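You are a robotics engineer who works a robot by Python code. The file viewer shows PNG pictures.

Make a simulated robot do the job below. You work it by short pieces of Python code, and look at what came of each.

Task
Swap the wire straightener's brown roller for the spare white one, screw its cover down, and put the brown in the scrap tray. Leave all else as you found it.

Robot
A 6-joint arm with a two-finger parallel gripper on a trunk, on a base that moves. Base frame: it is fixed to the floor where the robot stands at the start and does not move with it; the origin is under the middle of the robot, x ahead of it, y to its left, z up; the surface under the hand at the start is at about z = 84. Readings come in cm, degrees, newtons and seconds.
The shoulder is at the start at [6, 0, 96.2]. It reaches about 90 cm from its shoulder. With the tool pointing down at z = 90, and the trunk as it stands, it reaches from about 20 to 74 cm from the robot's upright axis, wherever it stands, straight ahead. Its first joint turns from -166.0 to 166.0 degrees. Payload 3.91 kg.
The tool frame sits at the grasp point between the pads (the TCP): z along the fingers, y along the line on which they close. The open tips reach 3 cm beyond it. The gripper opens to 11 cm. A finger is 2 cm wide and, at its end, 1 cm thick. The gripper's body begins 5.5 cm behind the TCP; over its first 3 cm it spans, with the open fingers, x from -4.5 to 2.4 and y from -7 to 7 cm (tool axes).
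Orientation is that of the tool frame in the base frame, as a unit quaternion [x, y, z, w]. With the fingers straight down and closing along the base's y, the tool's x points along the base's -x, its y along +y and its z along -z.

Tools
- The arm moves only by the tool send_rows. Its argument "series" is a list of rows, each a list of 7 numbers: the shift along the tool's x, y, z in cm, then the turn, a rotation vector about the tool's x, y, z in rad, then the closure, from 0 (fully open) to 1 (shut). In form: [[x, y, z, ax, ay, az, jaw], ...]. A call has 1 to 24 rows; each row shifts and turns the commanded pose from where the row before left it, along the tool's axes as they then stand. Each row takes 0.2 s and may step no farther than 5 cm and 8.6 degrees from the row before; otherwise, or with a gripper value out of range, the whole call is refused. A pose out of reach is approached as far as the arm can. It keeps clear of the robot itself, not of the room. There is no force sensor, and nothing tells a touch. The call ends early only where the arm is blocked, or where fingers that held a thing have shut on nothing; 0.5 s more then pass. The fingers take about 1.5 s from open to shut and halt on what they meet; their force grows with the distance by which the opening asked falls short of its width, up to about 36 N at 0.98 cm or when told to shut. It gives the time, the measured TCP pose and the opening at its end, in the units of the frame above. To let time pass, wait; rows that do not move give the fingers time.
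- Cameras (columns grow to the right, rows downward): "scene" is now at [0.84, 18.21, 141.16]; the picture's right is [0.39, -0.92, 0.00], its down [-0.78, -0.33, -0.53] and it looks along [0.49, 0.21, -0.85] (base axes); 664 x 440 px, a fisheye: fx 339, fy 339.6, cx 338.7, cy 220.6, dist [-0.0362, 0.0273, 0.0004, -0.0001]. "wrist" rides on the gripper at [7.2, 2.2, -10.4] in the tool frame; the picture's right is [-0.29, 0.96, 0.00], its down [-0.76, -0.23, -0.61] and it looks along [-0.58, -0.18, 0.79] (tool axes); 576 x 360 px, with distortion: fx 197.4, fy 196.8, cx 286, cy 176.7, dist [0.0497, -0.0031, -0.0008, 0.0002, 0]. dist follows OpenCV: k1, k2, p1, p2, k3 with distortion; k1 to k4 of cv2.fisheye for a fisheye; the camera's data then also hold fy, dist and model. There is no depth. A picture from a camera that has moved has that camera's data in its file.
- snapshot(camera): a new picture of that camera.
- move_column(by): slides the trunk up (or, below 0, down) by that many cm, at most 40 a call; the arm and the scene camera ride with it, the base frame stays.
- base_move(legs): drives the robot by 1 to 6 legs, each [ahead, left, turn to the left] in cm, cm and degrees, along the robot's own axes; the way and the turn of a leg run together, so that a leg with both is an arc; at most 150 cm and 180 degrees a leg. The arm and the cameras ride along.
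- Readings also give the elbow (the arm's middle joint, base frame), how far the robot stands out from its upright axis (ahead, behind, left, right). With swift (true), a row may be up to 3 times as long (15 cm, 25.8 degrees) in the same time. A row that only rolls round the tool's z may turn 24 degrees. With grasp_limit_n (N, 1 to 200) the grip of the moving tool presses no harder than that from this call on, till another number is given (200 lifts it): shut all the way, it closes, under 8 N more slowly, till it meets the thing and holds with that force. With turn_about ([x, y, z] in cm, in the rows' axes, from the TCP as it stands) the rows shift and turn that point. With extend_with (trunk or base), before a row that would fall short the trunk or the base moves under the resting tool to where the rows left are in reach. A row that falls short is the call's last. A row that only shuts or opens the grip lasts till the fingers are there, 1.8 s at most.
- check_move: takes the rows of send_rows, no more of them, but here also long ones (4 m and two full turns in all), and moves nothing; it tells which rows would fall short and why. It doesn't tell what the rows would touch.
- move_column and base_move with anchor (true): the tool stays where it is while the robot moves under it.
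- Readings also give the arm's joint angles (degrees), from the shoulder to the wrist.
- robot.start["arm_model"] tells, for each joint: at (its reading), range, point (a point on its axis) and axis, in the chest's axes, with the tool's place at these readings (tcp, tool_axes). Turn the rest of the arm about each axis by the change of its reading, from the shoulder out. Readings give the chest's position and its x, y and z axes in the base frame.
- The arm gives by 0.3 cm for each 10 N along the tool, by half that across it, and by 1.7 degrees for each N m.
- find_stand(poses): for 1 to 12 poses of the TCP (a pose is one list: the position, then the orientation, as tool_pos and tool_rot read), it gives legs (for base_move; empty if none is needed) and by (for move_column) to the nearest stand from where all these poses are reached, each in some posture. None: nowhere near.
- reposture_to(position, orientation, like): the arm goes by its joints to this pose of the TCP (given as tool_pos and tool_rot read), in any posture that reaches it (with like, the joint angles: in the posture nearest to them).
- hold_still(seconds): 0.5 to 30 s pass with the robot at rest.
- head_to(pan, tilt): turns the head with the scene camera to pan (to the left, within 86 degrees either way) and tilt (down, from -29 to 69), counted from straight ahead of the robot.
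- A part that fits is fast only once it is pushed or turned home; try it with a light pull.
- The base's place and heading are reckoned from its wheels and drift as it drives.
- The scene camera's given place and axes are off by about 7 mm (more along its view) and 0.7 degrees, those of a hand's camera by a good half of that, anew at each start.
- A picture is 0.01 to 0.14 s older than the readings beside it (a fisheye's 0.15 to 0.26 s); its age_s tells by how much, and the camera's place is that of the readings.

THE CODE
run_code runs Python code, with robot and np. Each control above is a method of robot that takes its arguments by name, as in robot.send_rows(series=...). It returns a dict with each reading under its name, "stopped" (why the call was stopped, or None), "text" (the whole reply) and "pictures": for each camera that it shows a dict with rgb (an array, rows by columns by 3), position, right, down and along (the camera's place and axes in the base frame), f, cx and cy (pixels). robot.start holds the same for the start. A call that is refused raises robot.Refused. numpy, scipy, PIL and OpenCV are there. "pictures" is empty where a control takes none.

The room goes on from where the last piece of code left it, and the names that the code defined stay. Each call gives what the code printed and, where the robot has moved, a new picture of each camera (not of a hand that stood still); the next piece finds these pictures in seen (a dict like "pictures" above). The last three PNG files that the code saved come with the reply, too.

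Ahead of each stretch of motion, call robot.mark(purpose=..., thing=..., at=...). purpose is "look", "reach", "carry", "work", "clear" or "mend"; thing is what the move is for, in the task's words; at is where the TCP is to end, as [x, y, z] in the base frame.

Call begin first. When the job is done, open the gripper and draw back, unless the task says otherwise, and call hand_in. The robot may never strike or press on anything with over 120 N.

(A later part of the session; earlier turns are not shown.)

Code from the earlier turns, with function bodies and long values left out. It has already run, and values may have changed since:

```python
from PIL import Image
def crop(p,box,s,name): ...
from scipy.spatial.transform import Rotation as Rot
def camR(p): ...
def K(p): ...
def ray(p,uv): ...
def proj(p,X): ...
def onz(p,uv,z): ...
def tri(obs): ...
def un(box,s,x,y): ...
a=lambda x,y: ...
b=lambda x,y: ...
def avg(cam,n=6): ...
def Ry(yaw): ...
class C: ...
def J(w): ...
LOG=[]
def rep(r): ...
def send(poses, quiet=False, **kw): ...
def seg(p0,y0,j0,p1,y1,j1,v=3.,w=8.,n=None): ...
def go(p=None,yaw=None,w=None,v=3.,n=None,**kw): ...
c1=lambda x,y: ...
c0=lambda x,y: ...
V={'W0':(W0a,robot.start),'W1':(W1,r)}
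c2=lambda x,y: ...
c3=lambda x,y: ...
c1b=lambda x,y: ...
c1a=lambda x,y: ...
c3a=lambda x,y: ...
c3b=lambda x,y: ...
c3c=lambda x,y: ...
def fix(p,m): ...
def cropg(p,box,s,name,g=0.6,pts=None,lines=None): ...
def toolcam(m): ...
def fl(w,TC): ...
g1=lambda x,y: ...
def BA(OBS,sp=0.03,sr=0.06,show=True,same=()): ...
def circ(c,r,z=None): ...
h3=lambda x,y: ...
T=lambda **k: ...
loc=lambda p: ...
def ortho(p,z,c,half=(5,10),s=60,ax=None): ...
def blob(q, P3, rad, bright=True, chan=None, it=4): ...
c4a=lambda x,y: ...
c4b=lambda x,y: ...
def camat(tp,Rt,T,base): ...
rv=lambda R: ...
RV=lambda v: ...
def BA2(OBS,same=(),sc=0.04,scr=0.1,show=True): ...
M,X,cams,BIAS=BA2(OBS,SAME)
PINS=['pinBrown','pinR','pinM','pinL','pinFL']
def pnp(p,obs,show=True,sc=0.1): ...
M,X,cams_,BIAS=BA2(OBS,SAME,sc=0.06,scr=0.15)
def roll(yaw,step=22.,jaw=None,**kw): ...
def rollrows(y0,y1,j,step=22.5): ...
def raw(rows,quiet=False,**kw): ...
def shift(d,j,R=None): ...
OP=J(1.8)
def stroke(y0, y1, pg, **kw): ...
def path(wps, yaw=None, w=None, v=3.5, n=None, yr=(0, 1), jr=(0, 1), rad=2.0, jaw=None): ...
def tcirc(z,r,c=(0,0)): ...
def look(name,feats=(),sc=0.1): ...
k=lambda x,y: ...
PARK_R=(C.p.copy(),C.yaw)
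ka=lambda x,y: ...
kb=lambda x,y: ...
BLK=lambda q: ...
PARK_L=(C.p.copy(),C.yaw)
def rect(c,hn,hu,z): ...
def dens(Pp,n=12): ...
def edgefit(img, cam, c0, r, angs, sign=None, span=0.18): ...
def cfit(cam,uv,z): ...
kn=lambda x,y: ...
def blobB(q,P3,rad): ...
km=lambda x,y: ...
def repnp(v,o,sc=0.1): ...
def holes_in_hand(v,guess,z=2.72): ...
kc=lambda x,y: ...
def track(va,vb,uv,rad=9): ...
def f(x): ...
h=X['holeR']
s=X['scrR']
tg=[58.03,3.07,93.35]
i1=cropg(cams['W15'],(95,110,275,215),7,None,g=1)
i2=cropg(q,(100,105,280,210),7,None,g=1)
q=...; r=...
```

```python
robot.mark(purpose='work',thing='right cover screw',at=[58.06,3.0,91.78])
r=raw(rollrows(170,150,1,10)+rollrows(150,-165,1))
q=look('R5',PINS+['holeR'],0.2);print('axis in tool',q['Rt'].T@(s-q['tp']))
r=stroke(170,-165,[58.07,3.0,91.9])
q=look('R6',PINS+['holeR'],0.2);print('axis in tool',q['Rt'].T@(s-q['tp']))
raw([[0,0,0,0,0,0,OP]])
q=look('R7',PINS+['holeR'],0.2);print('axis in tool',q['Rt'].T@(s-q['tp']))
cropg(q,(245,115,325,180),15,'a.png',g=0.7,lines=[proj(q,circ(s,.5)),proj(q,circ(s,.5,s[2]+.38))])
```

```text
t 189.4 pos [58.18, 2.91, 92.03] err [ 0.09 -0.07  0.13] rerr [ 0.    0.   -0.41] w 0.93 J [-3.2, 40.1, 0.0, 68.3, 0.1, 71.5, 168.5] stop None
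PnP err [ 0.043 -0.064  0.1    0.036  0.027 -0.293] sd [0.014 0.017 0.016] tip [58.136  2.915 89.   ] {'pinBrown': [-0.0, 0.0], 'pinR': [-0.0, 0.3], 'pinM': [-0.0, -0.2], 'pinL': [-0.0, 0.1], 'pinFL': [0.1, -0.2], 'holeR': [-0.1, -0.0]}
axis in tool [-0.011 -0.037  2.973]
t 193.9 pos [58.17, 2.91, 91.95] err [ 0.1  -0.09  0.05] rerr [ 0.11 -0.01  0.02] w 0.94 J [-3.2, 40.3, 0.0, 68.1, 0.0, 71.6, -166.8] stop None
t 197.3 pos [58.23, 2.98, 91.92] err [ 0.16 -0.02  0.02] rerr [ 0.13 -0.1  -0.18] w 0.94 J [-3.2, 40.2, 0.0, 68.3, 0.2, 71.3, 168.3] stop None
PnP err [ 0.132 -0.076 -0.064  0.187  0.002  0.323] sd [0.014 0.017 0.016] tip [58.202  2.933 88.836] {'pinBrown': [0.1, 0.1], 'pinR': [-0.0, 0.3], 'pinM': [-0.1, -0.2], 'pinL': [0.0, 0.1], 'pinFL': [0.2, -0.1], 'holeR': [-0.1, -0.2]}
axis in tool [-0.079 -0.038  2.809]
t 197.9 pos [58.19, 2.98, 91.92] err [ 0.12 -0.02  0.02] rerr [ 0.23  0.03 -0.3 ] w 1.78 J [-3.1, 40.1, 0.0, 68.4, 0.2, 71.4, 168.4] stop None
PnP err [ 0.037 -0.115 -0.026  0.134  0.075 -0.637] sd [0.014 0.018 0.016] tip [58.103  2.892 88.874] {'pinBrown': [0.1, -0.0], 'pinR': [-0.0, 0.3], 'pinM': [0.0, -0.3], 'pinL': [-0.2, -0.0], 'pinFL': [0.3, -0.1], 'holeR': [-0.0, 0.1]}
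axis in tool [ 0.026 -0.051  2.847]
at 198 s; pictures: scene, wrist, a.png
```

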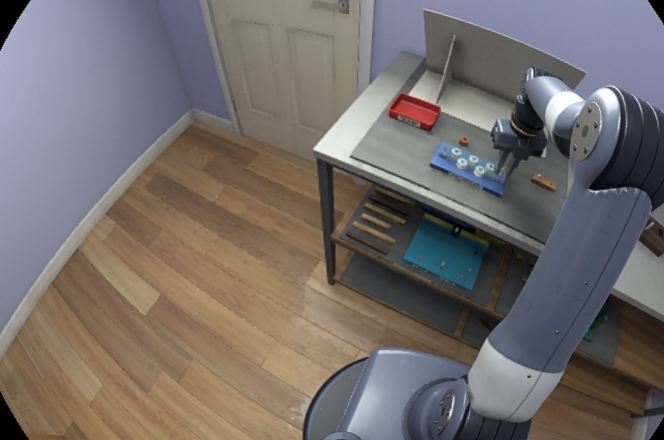

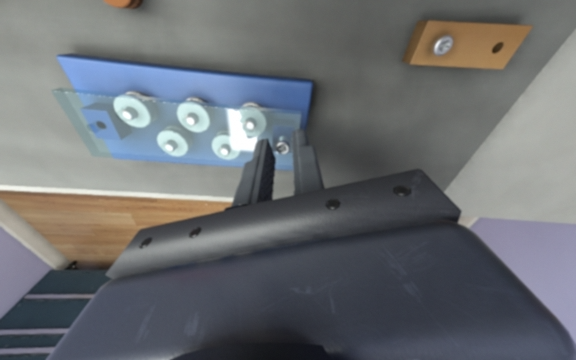

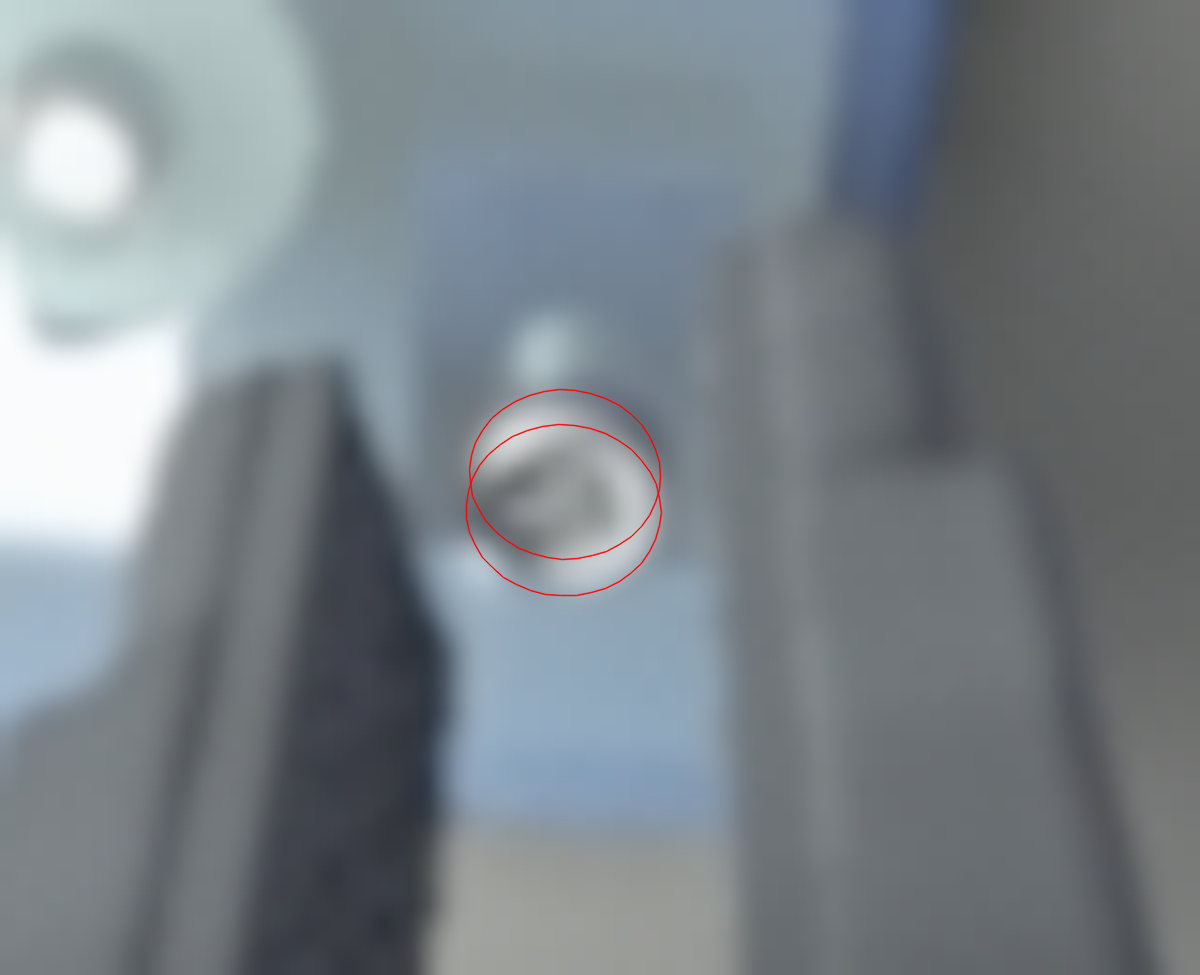

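```python
def twist(r):
    Rm=Rot.from_quat(r['tool_rot']).as_matrix();j=r['joint angles']
    return rv(Rm@Ry(-j[0]-j[6]-j[4]*np.sin(np.radians(j[1]+j[3]-90))).T)[2]
print([round(twist(r_),2) for r_ in LOG[-8:]])
pg=[58.06,3.02,91.90]
raw([shift(np.array(pg)-C.p,OP)]+rollrows(C.yaw,170,OP)+[[0,0,0,0,0,0,1]]);r=raw(rollrows(170,-165,1));print(twist(r))
q=look('R8',PINS+['holeR'],0.2)
for i in range(3):
    r=stroke(170,-165,pg);print('twist',twist(r))
    q=look('R9%d'%i,PINS+['holeR'],0.2);print('axis in tool',q['Rt'].T@(s-q['tp']))
cropg(q,(245,115,325,180),15,'a.png',g=0.7,lines=[proj(q,circ(s,.5))])
```

```text
[np.float64(0.13), np.float64(0.03), np.float64(0.02), np.float64(0.03), np.float64(-0.08), np.float64(0.02), np.float64(-0.02), np.float64(0.07)]
t 202.0 pos [57.99, 3.04, 91.98] err [-0.07  0.02  0.08] rerr [ 0.11 -0.01  0.02] w 0.95 J [-3.2, 40.0, 0.0, 68.5, 0.1, 71.4, -166.8] stop None
t 205.5 pos [58.06, 2.94, 91.95] err [ 0.   -0.08  0.05] rerr [-0.17  0.44 -0.52] w 0.94 J [-3.3, 40.3, 0.0, 68.2, -0.1, 71.9, 168.8] stop None
-0.054277150492451506
PnP err [-0.005 -0.117 -0.021 -0.136  0.297 -0.374] sd [0.014 0.017 0.016] tip [58.04   2.896 88.879] {'pinBrown': [0.0, 0.1], 'pinR': [-0.1, 0.3], 'pinM': [-0.0, -0.2], 'pinL': [-0.0, -0.0], 'pinFL': [0.3, -0.1], 'holeR': [-0.0, -0.0]}
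t 209.8 pos [58.21, 2.93, 91.99] err [ 0.15 -0.09  0.09] rerr [ 0.01  0.11 -0.1 ] w 0.98 J [-3.2, 40.2, 0.0, 68.0, 0.1, 71.8, -166.8] stop None
t 213.3 pos [58.05, 2.92, 91.95] err [-0.01 -0.1   0.05] rerr [ 0.33  0.16 -0.3 ] w 0.98 J [-3.1, 40.2, 0.0, 68.2, 0.3, 71.6, 168.3] stop None
twist -0.0005465673100375614
PnP err [ 0.097 -0.106 -0.02   0.212  0.154 -0.193] sd [0.014 0.017 0.016] tip [58.149  2.925 88.88 ] {'pinBrown': [0.1, 0.0], 'pinR': [-0.0, 0.3], 'pinM': [0.0, -0.2], 'pinL': [-0.1, 0.1], 'pinFL': [0.1, -0.2], 'holeR': [-0.1, -0.1]}
axis in tool [-0.027 -0.032  2.854]
t 217.6 pos [58.11, 2.94, 91.99] err [ 0.05 -0.08  0.09] rerr [0.02 0.23 0.24] w 0.91 J [-3.2, 40.3, 0.0, 68.0, 0.1, 72.0, -167.0] stop None
t 221.2 pos [58.09, 2.99, 91.87] err [ 0.03 -0.03 -0.03] rerr [-0.13  0.1  -0.18] w 0.91 J [-3.3, 40.2, 0.0, 68.2, -0.2, 71.7, 168.5] stop None
twist -0.044761707461271324
PnP err [ 0.038 -0.099  0.004 -0.209  0.138 -0.294] sd [0.014 0.017 0.016] tip [58.091  2.91  88.904] {'pinBrown': [0.1, 0.0], 'pinR': [-0.0, 0.2], 'pinM': [-0.0, -0.3], 'pinL': [-0.1, 0.0], 'pinFL': [0.2, -0.1], 'holeR': [0.0, 0.1]}
axis in tool [ 0.034 -0.03   2.877]
t 225.7 pos [58.09, 3.01, 91.86] err [ 0.03 -0.01 -0.04] rerr [-0.21  0.25  0.02] w 0.92 J [-3.3, 40.2, 0.0, 68.2, -0.1, 71.7, -166.6] stop None
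t 229.1 pos [58.23, 3.06, 91.93] err [0.17 0.04 0.03] rerr [-0.01  0.11 -0.05] w 0.9 J [-3.3, 40.3, 0.0, 68.1, 0.0, 71.7, 168.2] stop None
twist -0.15315449551864968
PnP err [ 0.144 -0.091  0.014 -0.045  0.049  0.436] sd [0.014 0.017 0.016] tip [58.201  2.927 88.914] {'pinBrown': [-0.0, 0.0], 'pinR': [-0.0, 0.3], 'pinM': [0.0, -0.2], 'pinL': [0.0, 0.2], 'pinFL': [0.1, -0.1], 'holeR': [-0.0, -0.2]}
axis in tool [-0.076 -0.043  2.887]
at 229 s; pictures: scene, wrist, a.png
```

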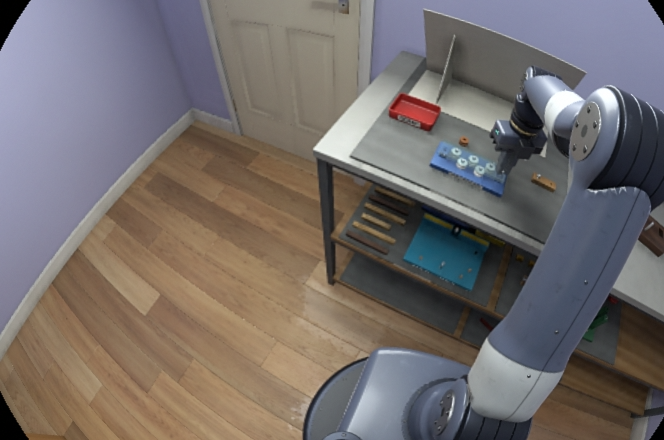

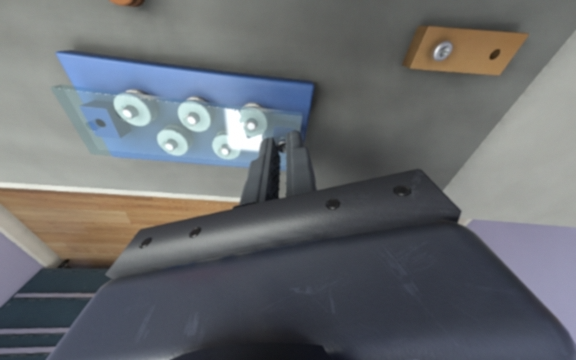

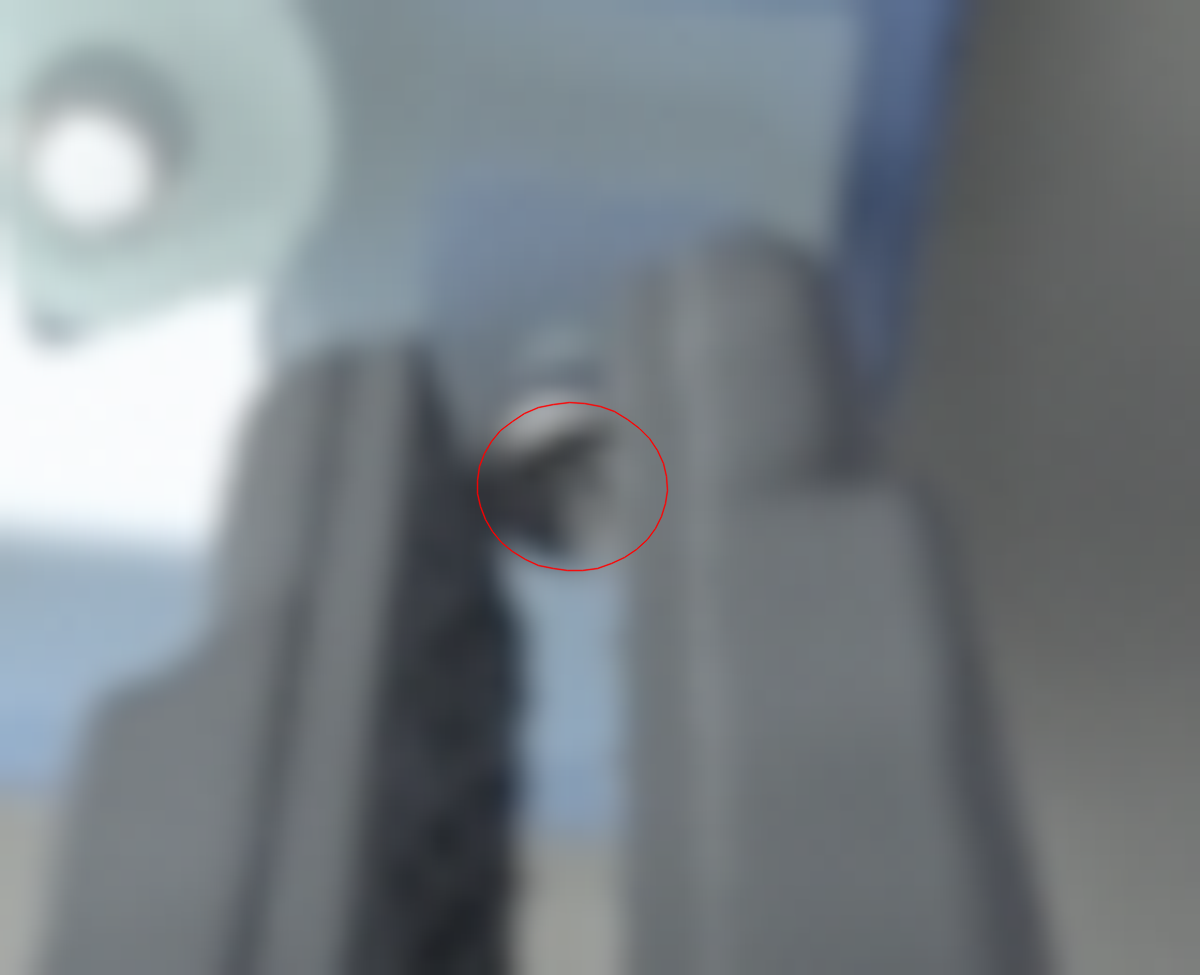

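```python
raw([[0,0,0,0,0,0,OP]])
qa=look('RA',PINS+['holeR'],0.2)
pg=[58.05,3.02,91.79]
raw([shift(np.array(pg)-C.p,OP)]+rollrows(C.yaw,-15,OP)+[[0,0,0,0,0,0,1]]);print(twist(LOG[-1]))
r=raw(rollrows(-15,-165,1,17));print('twist',twist(r))
q=look('RB',PINS+['holeR'],0.2)
r=raw([[0,0,0,0,0,0,OP]]);print('twist',twist(r))
qb=look('RC',PINS+['holeR'],0.2)
def headimg(q,s,half=1.0): return ortho(q,s[2],s,(half,half),200)
Image.fromarray(np.hstack([headimg(t,s) for t in (cams['W5'],qa,qb)])).save('a.png')
cropg(qb,(245,115,325,180),15,'b.png',g=0.7,lines=[proj(qb,circ(s,.5))])
```

```text
t 229.7 pos [58.22, 3.08, 91.96] err [0.16 0.06 0.06] rerr [-0.01  0.11 -0.05] w 1.79 J [-3.3, 40.3, 0.0, 68.0, 0.0, 71.8, 168.3] stop None
PnP err [ 0.13  -0.062  0.032 -0.098  0.111 -0.237] sd [0.014 0.018 0.016] tip [58.184  2.953 88.932] {'pinBrown': [-0.0, -0.0], 'pinR': [0.1, 0.3], 'pinM': [-0.1, -0.4], 'pinL': [-0.1, 0.0], 'pinFL': [0.3, -0.1], 'holeR': [-0.0, 0.1]}
t 232.2 pos [58.14, 3.02, 91.83] err [0.09 0.   0.04] rerr [-0.21  0.14 -0.06] w 0.95 J [-3.4, 40.3, 0.0, 68.2, -0.3, 71.6, 18.6] stop None
0.04430183321003839
t 234.4 pos [58.19, 3.0, 91.86] err [ 0.14 -0.02  0.07] rerr [-0.01  0.11  0.06] w 0.95 J [-3.3, 40.3, 0.0, 68.2, 0.0, 71.6, 168.3] stop None
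twist 0.06050667579192972
PnP err [ 0.118 -0.096  0.099 -0.036  0.042  0.296] sd [0.014 0.017 0.016] tip [58.165  2.922 88.889] {'pinBrown': [0.1, 0.1], 'pinR': [0.0, 0.4], 'pinM': [-0.1, -0.2], 'pinL': [-0.0, 0.1], 'pinFL': [0.2, -0.1], 'holeR': [-0.0, -0.1]}
t 235.0 pos [58.11, 3.0, 91.76] err [ 0.06 -0.02 -0.03] rerr [-0.03  0.23 -0.07] w 1.79 J [-3.3, 40.4, 0.0, 68.2, 0.0, 71.6, 168.4] stop None
twist 0.031948091106975725
PnP err [ 0.097 -0.081  0.002 -0.045  0.185 -0.363] sd [0.014 0.017 0.016] tip [58.138  2.937 88.792] {'pinBrown': [0.1, 0.0], 'pinR': [-0.0, 0.2], 'pinM': [-0.1, -0.2], 'pinL': [-0.1, -0.0], 'pinFL': [0.2, -0.1], 'holeR': [0.0, 0.1]}
at 235 s; pictures: scene, wrist, a.png, b.png
```

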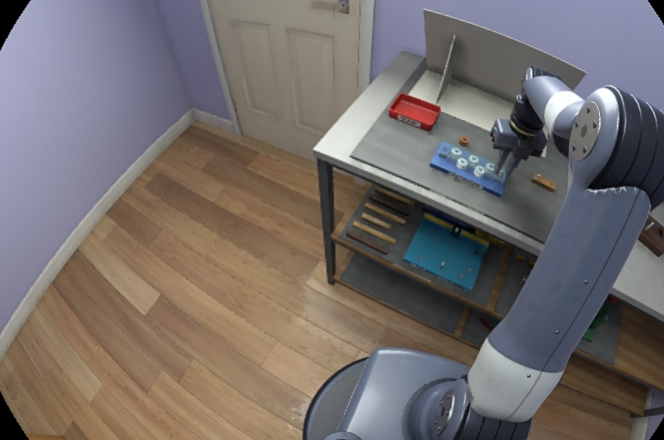

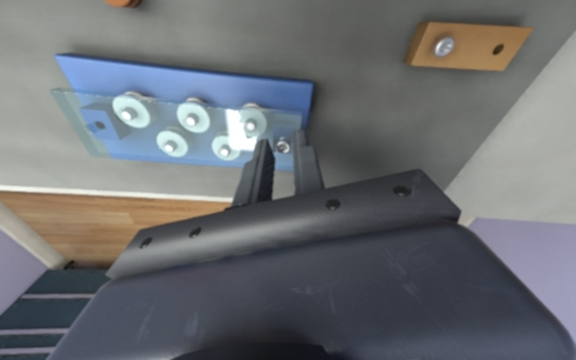

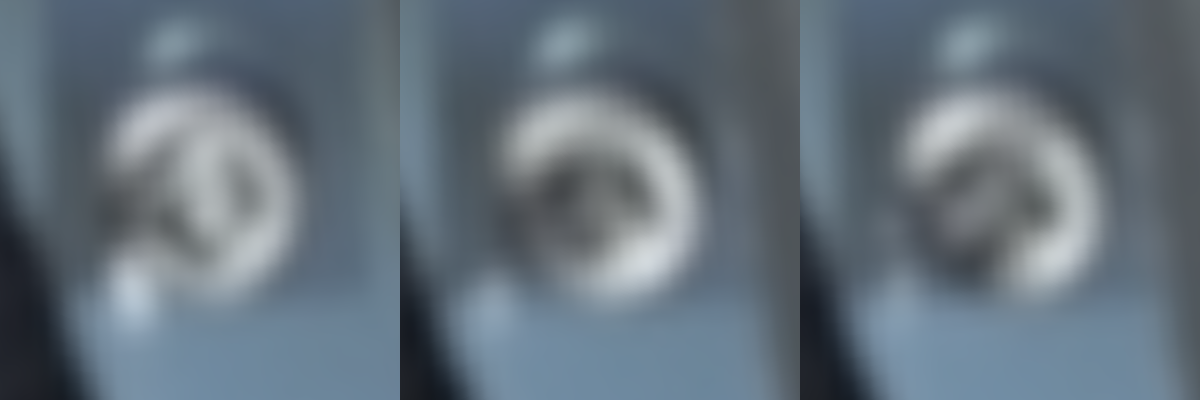

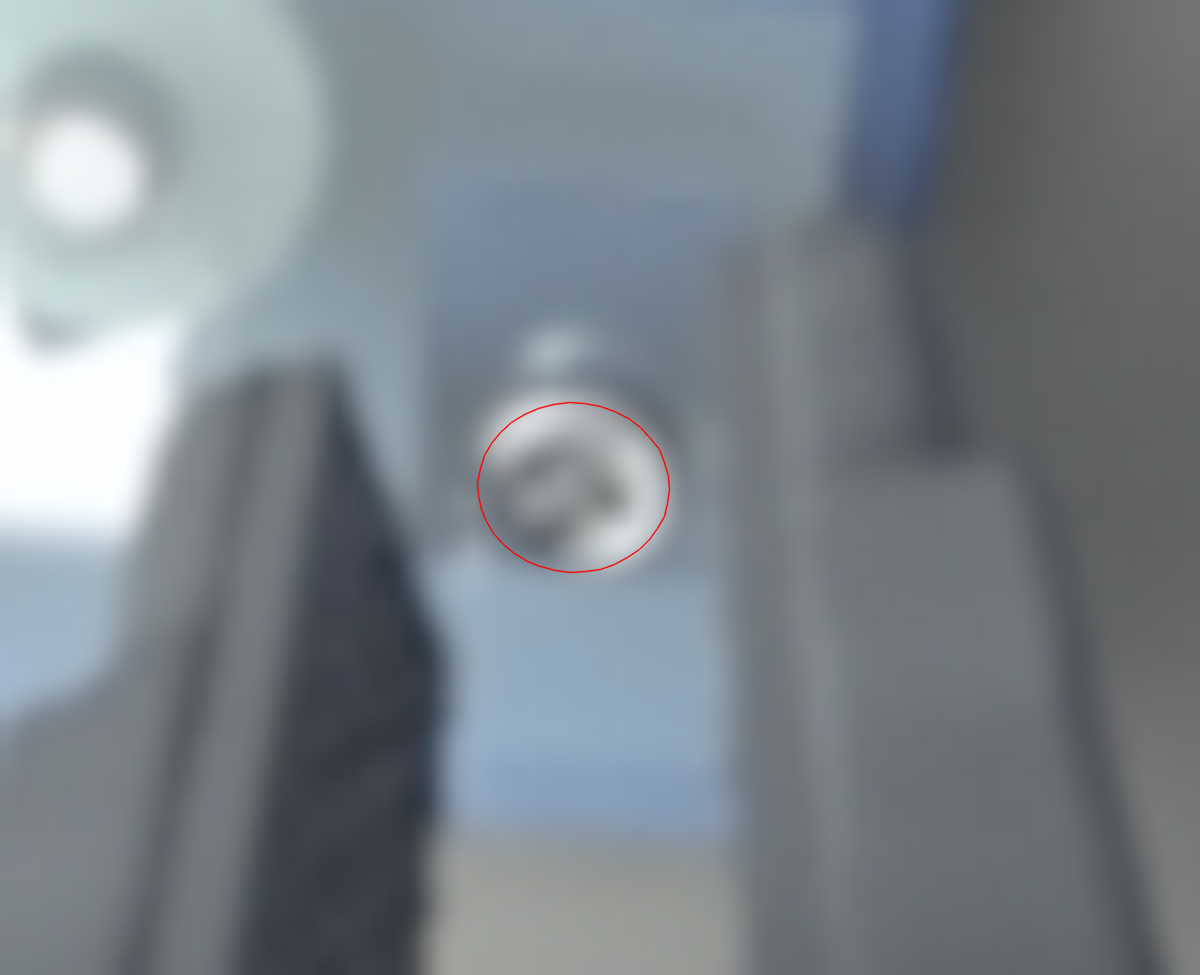

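```python
raw(rollrows(C.yaw,-75,OP)+[[0,0,0,0,0,0,1]])
r=raw(rollrows(-75,-165,1,15));print('twist',twist(r))
q=look('RD',PINS+['holeR'],0.2)
r=raw([[0,0,0,0,0,0,OP]]);print('twist',twist(r))
qc=look('RE',PINS+['holeR'],0.2)
Image.fromarray(np.vstack([np.hstack([headimg(t,s,1.3) for t in (cams['W5'],qa)]),np.hstack([headimg(t,s,1.3) for t in (qb,qc)])])).save('a.png')
print([V[v][0]['age_s'] for v in ('RA','RB','RC','RD','RE')])
```

```text
t 236.7 pos [58.09, 3.03, 91.76] err [ 0.04  0.01 -0.03] rerr [ 0.    0.   -0.05] w 0.97 J [-3.3, 40.2, 0.0, 68.4, 0.0, 71.3, 78.3] stop None
t 238.3 pos [58.12, 2.98, 91.77] err [ 0.07 -0.04 -0.02] rerr [0.1  0.13 0.06] w 0.96 J [-3.2, 40.4, 0.0, 68.2, 0.1, 71.5, 168.1] stop None
twist -0.007597368025308131
PnP err [ 0.111 -0.105  0.016  0.086  0.11   0.408] sd [0.014 0.017 0.016] tip [58.155  2.92  88.806] {'pinBrown': [0.0, 0.0], 'pinR': [-0.0, 0.4], 'pinM': [-0.1, -0.2], 'pinL': [-0.1, 0.1], 'pinFL': [0.3, -0.1], 'holeR': [-0.0, -0.2]}
t 238.9 pos [58.11, 3.01, 91.76] err [ 0.06 -0.01 -0.03] rerr [-0.03  0.23  0.06] w 1.76 J [-3.3, 40.4, 0.0, 68.2, 0.0, 71.6, 168.2] stop None
twist -0.03949325132634134
PnP err [ 0.093 -0.078 -0.    -0.021  0.183 -0.221] sd [0.014 0.017 0.016] tip [58.134  2.941 88.79 ] {'pinBrown': [0.1, 0.1], 'pinR': [0.0, 0.2], 'pinM': [-0.1, -0.2], 'pinL': [-0.1, -0.0], 'pinFL': [0.3, -0.1], 'holeR': [-0.0, 0.1]}
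[0.108, 0.112, 0.112, 0.115, 0.083]
at 239 s; pictures: scene, wrist, a.png
```

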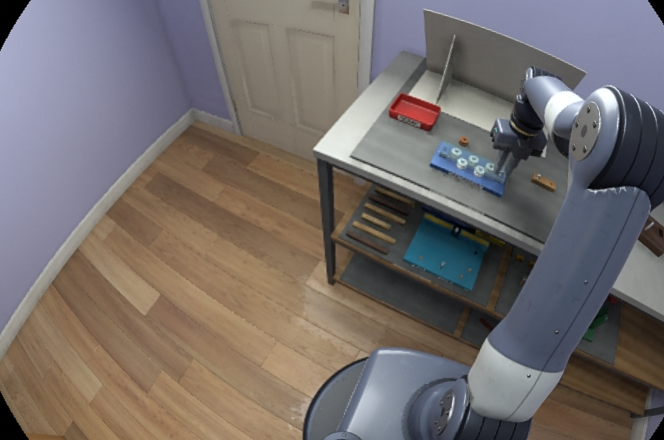

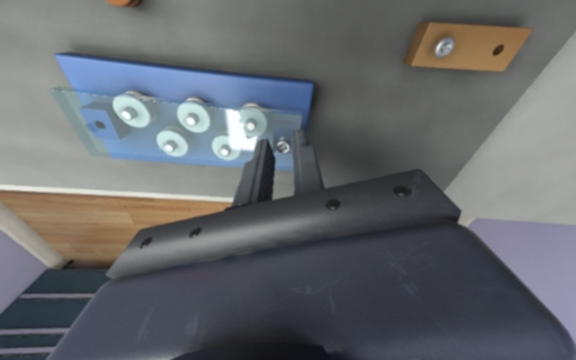

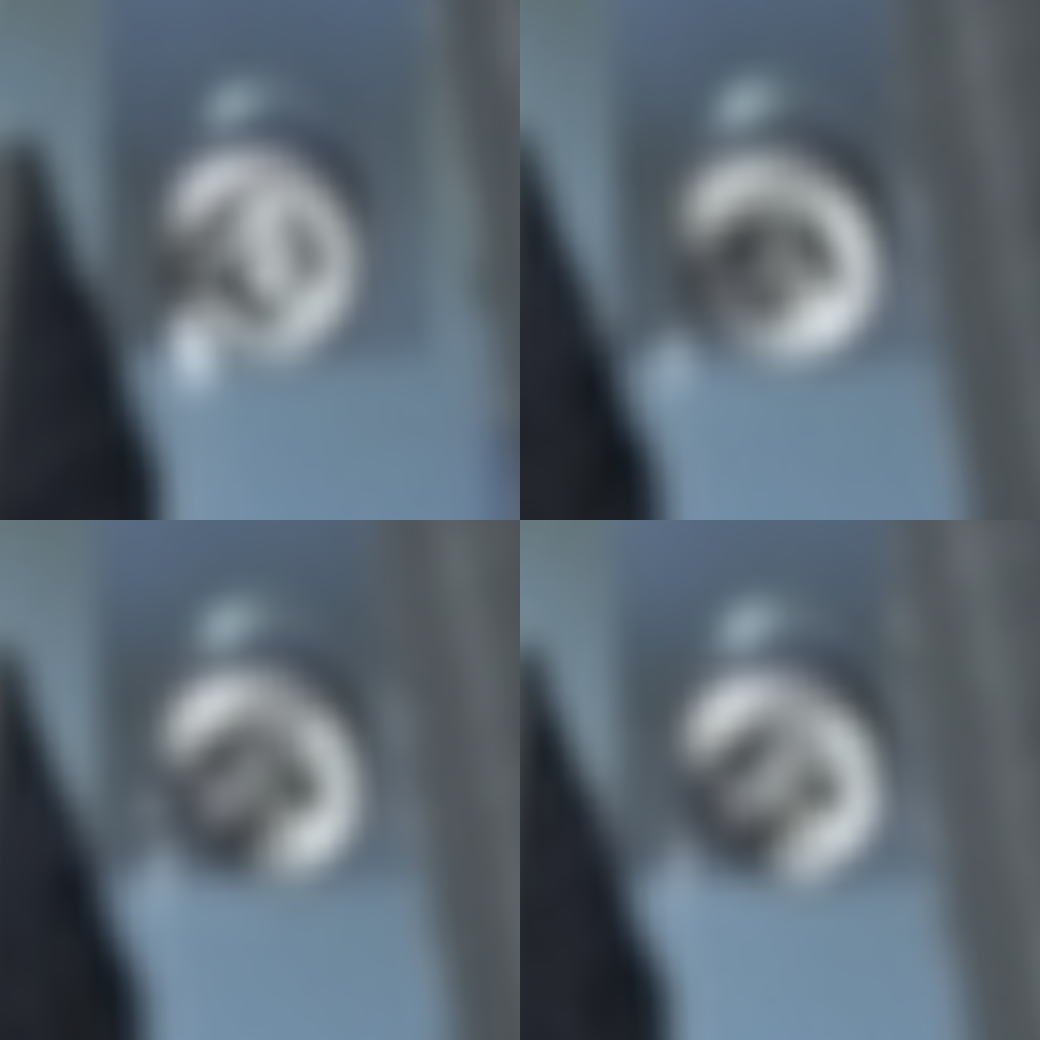

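```python
h=X['holeL'];tg=PARK_L[0].copy()+[0.03,-0.06,0];tg[2]=89.47
robot.mark(purpose='reach',thing='left cover screw',at=tg.tolist())
r=send(path([[C.p[0],C.p[1],94.0],[tg[0],tg[1],93.2],tg],yaw=83,w=2.0,n=17,yr=(0.1,0.82),rad=2),swift=True)
q=look('S1');print('hole in tool',q['Rt'].T@(h-q['tp']))
cropg(q,(245,100,325,180),15,'b.png',g=0.7,lines=[BLK(q),tcirc(2.5,.5,(0,-.04))])
```

```text
t 242.6 pos [63.85, -7.66, 89.48] err [ 0.02 -0.08  0.01] rerr [ 0.08 -0.09  0.03] w 2.08 J [7.6, 51.1, 0.0, 53.5, 0.1, 75.3, -90.6] stop None
PnP err [ 0.006 -0.094  0.049  0.138 -0.023 -0.017] sd [0.054 0.055 0.056] tip [63.839 -7.666 86.519] {}
hole in tool [ 0.111 -0.027  3.257]
at 243 s; pictures: scene, wrist, b.png
```

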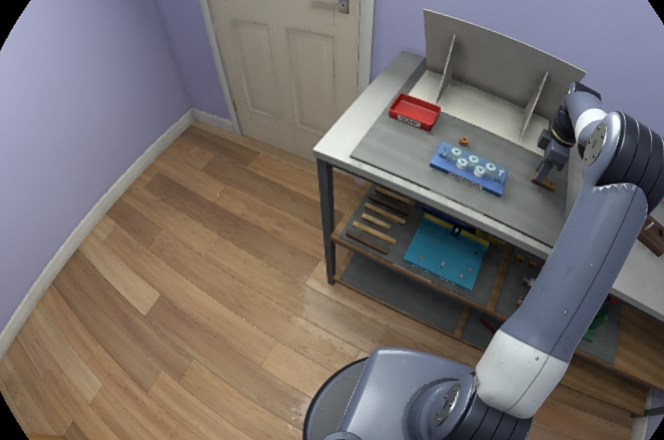

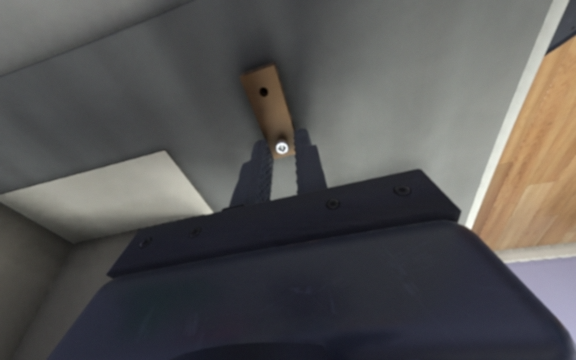

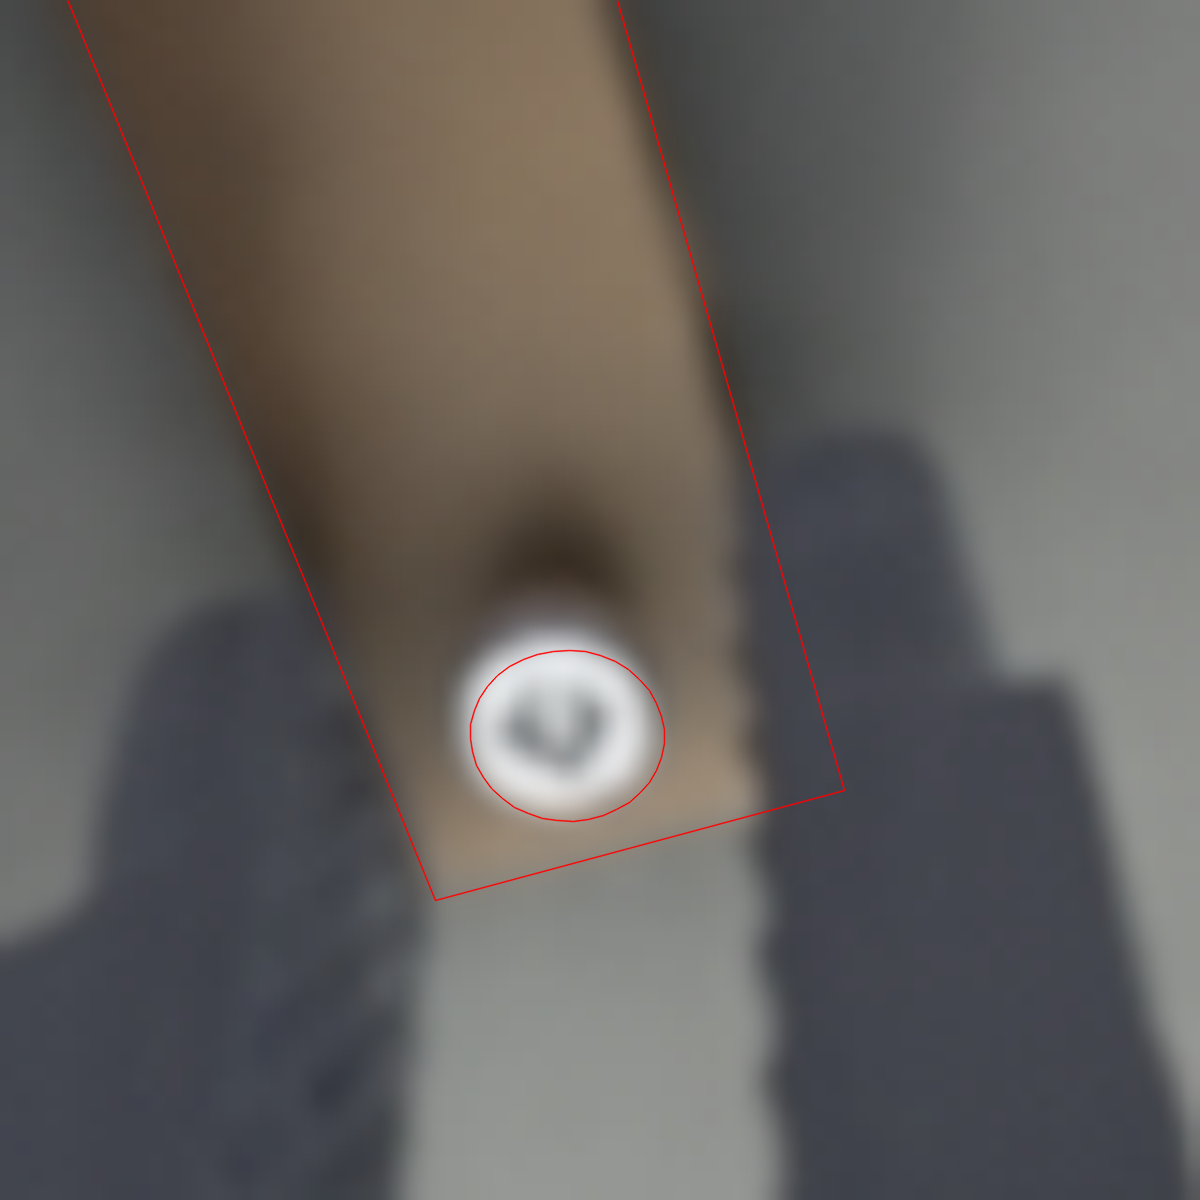

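```python
r=raw([[0.08,-0.04,0,0,0,0,J(1.6)],[0,0,0,0,0,0,1]]);assert 0.85<r['grip_width']<1.05
q=look('S2');cropg(q,(245,100,325,180),15,'c.png',g=0.7,lines=[tcirc(2.5,.5,(0,-.04))])
s=X['scrL'];tg=[59.65,16.98,93.35]
robot.mark(purpose='carry',thing='left cover screw',at=[59.65,16.98,92.0])
r=send(path([[C.p[0],C.p[1],94.5],[59.8,15.5,95.0],tg],yaw=185,n=19,yr=(0.22,0.92),rad=2))
q=look('S3');print('axis in tool',q['Rt'].T@(s-q['tp']))
cropg(q,(245,100,325,180),15,'b.png',g=0.8,lines=[tcirc(2.5,.5,(0,-.04)),tcirc(4.3,.3,(0,-.04)),proj(q,circ(s,.3,87.92))])
cropg(q,(240,45,510,175),5,'a.png',g=1,pts=proj(q,[X[n] for n in PINS+['BL','BR','scrR']]))
```

```text
t 243.6 pos [63.87, -7.7, 89.51] err [ 0.01 -0.04  0.04] rerr [0.17 0.15 0.03] w 0.96 J [7.6, 51.2, 0.0, 53.3, 0.1, 75.6, -90.6] stop None
PnP err [-0.002 -0.091  0.056  0.084  0.092 -0.016] sd [0.055 0.064 0.053] tip [63.855 -7.751 86.526] {}
t 247.8 pos [59.62, 17.06, 93.41] err [-0.03  0.08  0.06] rerr [ 0.   -0.11  0.16] w 0.95 J [-17.5, 45.6, 0.0, 56.2, 0.0, 78.1, -167.5] stop None
PnP err [ 0.013 -0.004  0.076  0.009 -0.032 -0.046] sd [0.057 0.063 0.054] tip [59.665 16.976 90.426] {}
axis in tool [0.118 0.112 4.399]
at 248 s; pictures: scene, wrist, c.png, b.png, a.png
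```

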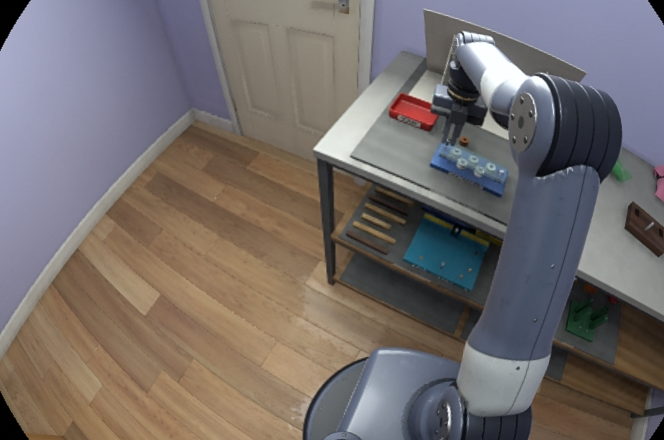

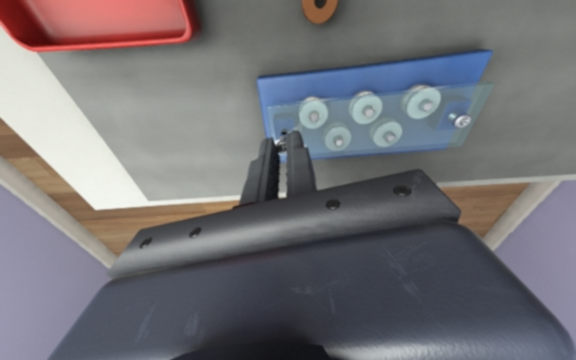

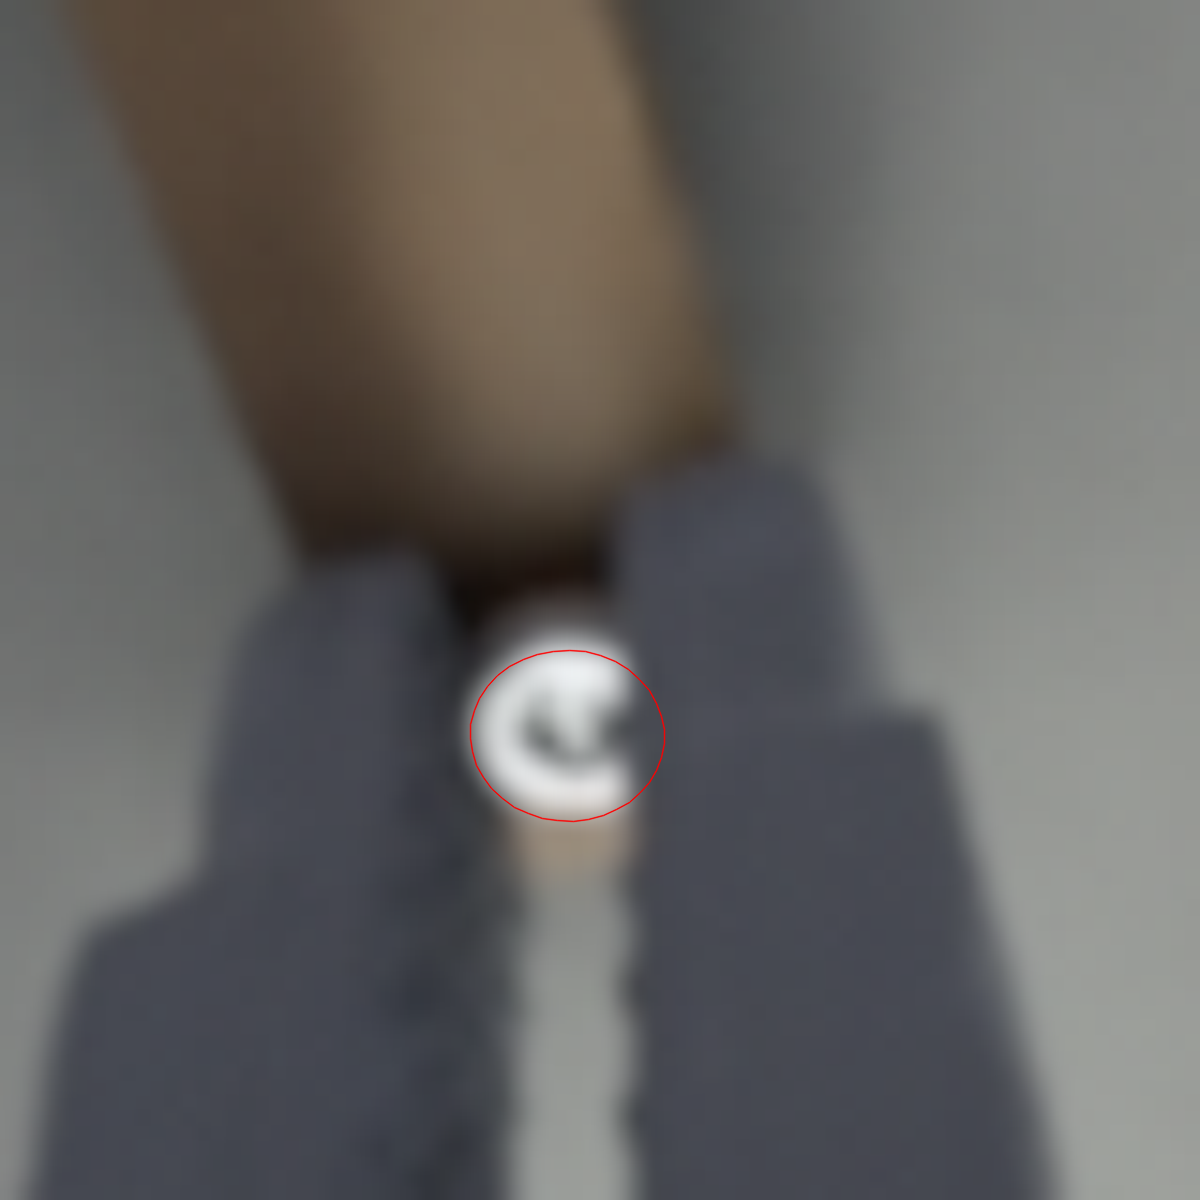

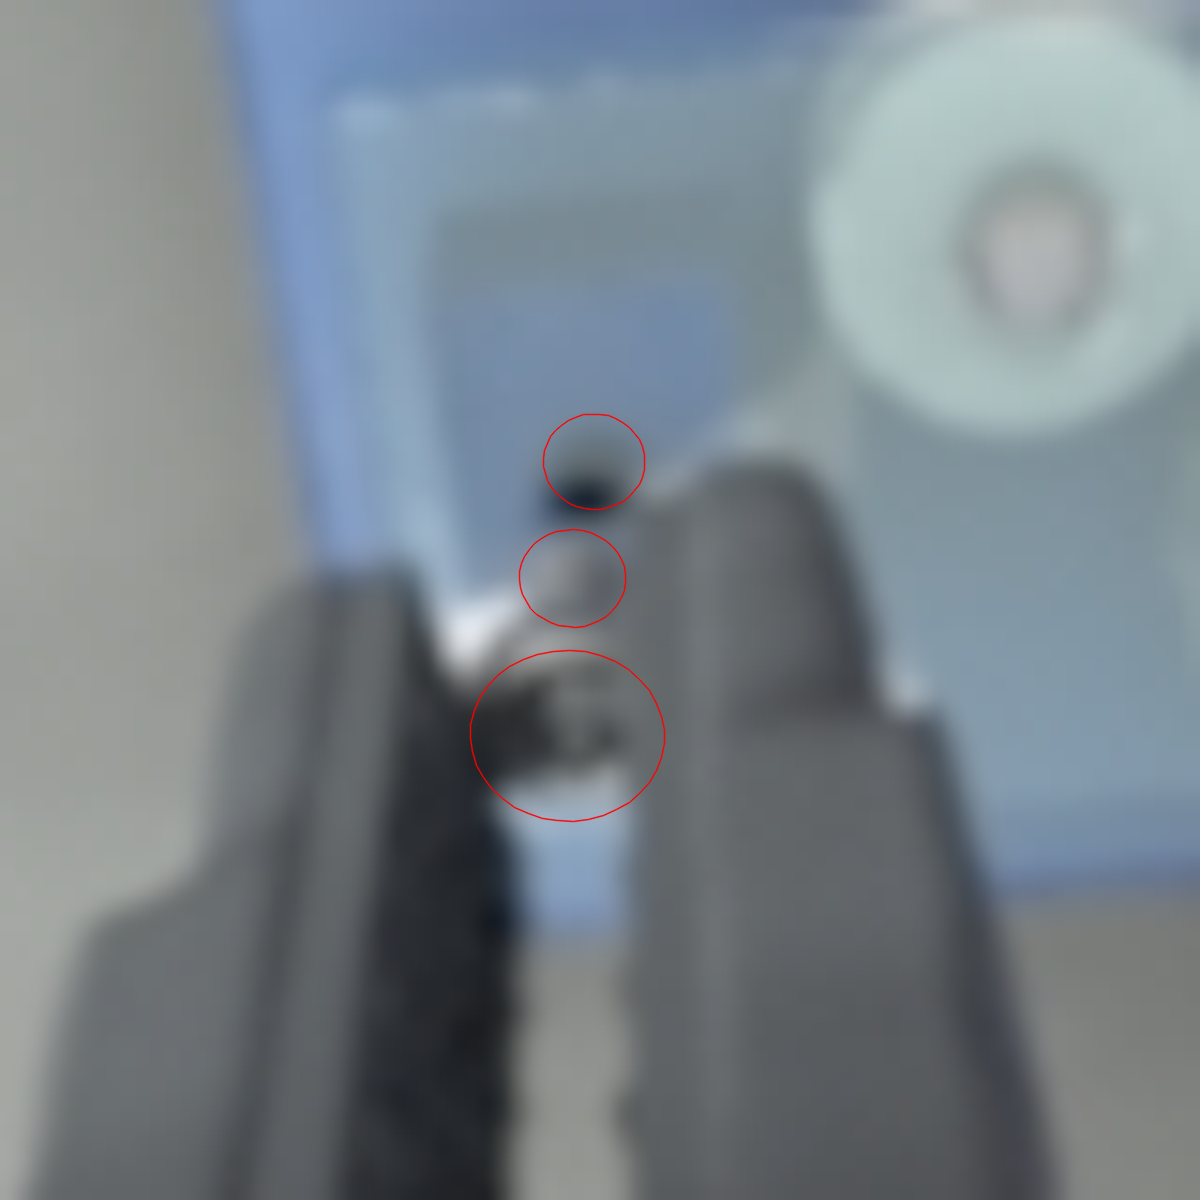

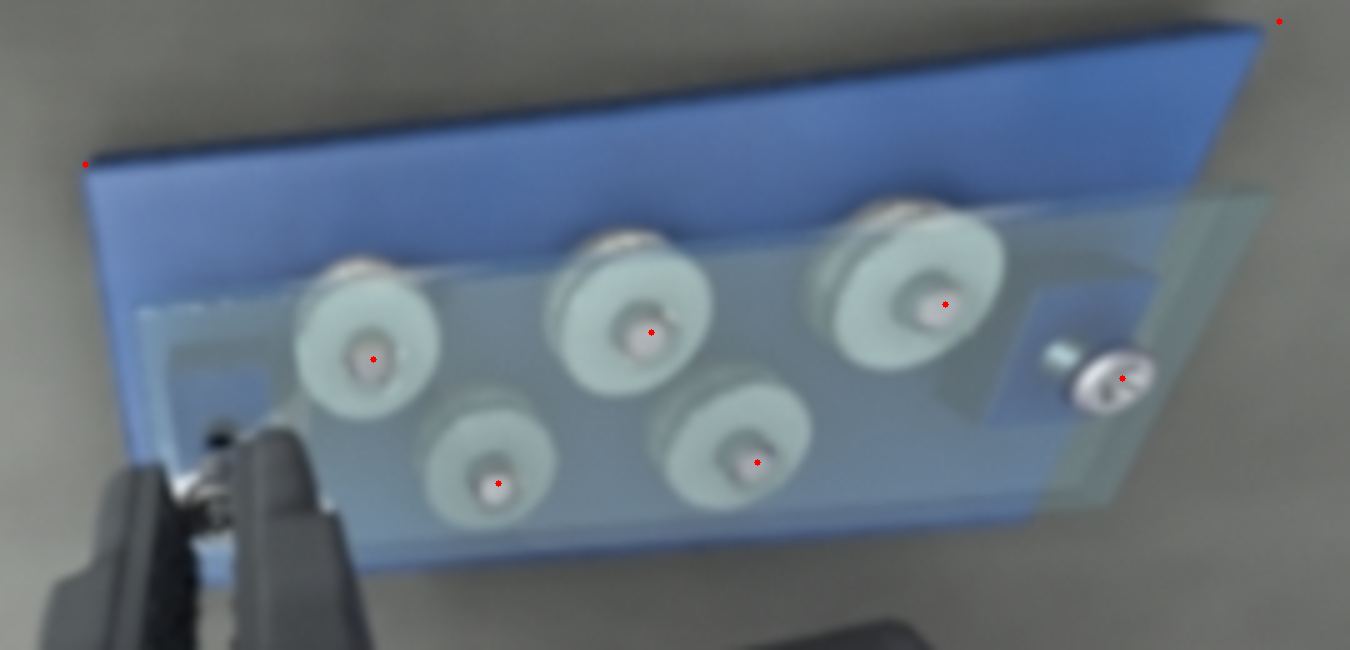

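```python
ks=lambda x,y:un((240,45),5,x,y)
q=repnp('S3',{'pinL':k(1037,258),'pinM':ks(645,339),'pinR':ks(936,310),'pinFL':ks(494,489),'pinBrown':ks(751,467),'BL':ks(83,172),'BR':ks(1266,30)})
a_=q['Rt'].T@(s-q['tp']);print('axis in tool',a_)
d=ray(q,ks(1114,382));t=((X['scrR']-q['position'])[:2]@d[:2])/(d[:2]@d[:2]);print('right head',q['position']+t*d)
dx,dy=a_[0]-0.06,a_[1]+0.0
r=raw([[dx,dy,0.1,0,0,0,1]]+[[0,0,d,0,0,0,1] for d in (0.15,0.15,0.15,0.2)])
q=look('S4',(),0.2)
cropg(q,(245,100,325,180),15,'b.png',g=0.8,lines=[tcirc(2.5,.5,(0,-.04))])
if q['err'][2]<0.18:
    r=raw([[0,0,d,0,0,0,1] for d in (0.25,0.25,0.2)])
    q=look('S5',(),0.2)
    cropg(q,(245,100,325,180),15,'c.png',g=0.8,lines=[tcirc(2.5,.5,(0,-.04))])
print(C.p)
```

```text
PnP err [ 0.103 -0.065  0.113 -0.073 -0.115 -0.028] sd [0.021 0.014 0.029] tip [59.759 16.912 90.463] {'pinL': [-0.1, 0.8], 'pinM': [0.1, -0.1], 'pinR': [0.1, 0.1], 'pinFL': [0.1, -0.3], 'pinBrown': [-0.1, -0.1], 'BL': [-0.1, -0.1], 'BR': [0.0, 0.0]}
axis in tool [0.027 0.037 4.436]
right head [58.144  2.928 89.021]
t 249.1 pos [59.7, 16.98, 92.7] err [0.08 0.04 0.1 ] rerr [0.   0.   0.04] w 0.95 J [-17.4, 45.9, 0.0, 57.0, 0.0, 77.0, -167.5] stop None
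PnP err [ 0.078 -0.014  0.107 -0.039  0.03  -0.045] sd [0.06  0.068 0.06 ] tip [59.697 16.925 89.707] {}
t 249.8 pos [59.55, 17.02, 92.17] err [-0.07  0.08  0.27] rerr [ 0.   -0.11  0.04] w 0.95 J [-17.4, 46.2, 0.0, 57.5, 0.0, 76.1, -167.5] stop None
PnP err [ 0.032 -0.006  0.276  0.    -0.037 -0.056] sd [0.094 0.081 0.063] tip [59.655 16.935 89.176] {}
[59.621 16.94  91.9  ]
at 250 s; pictures: scene, wrist, b.png, c.png
```

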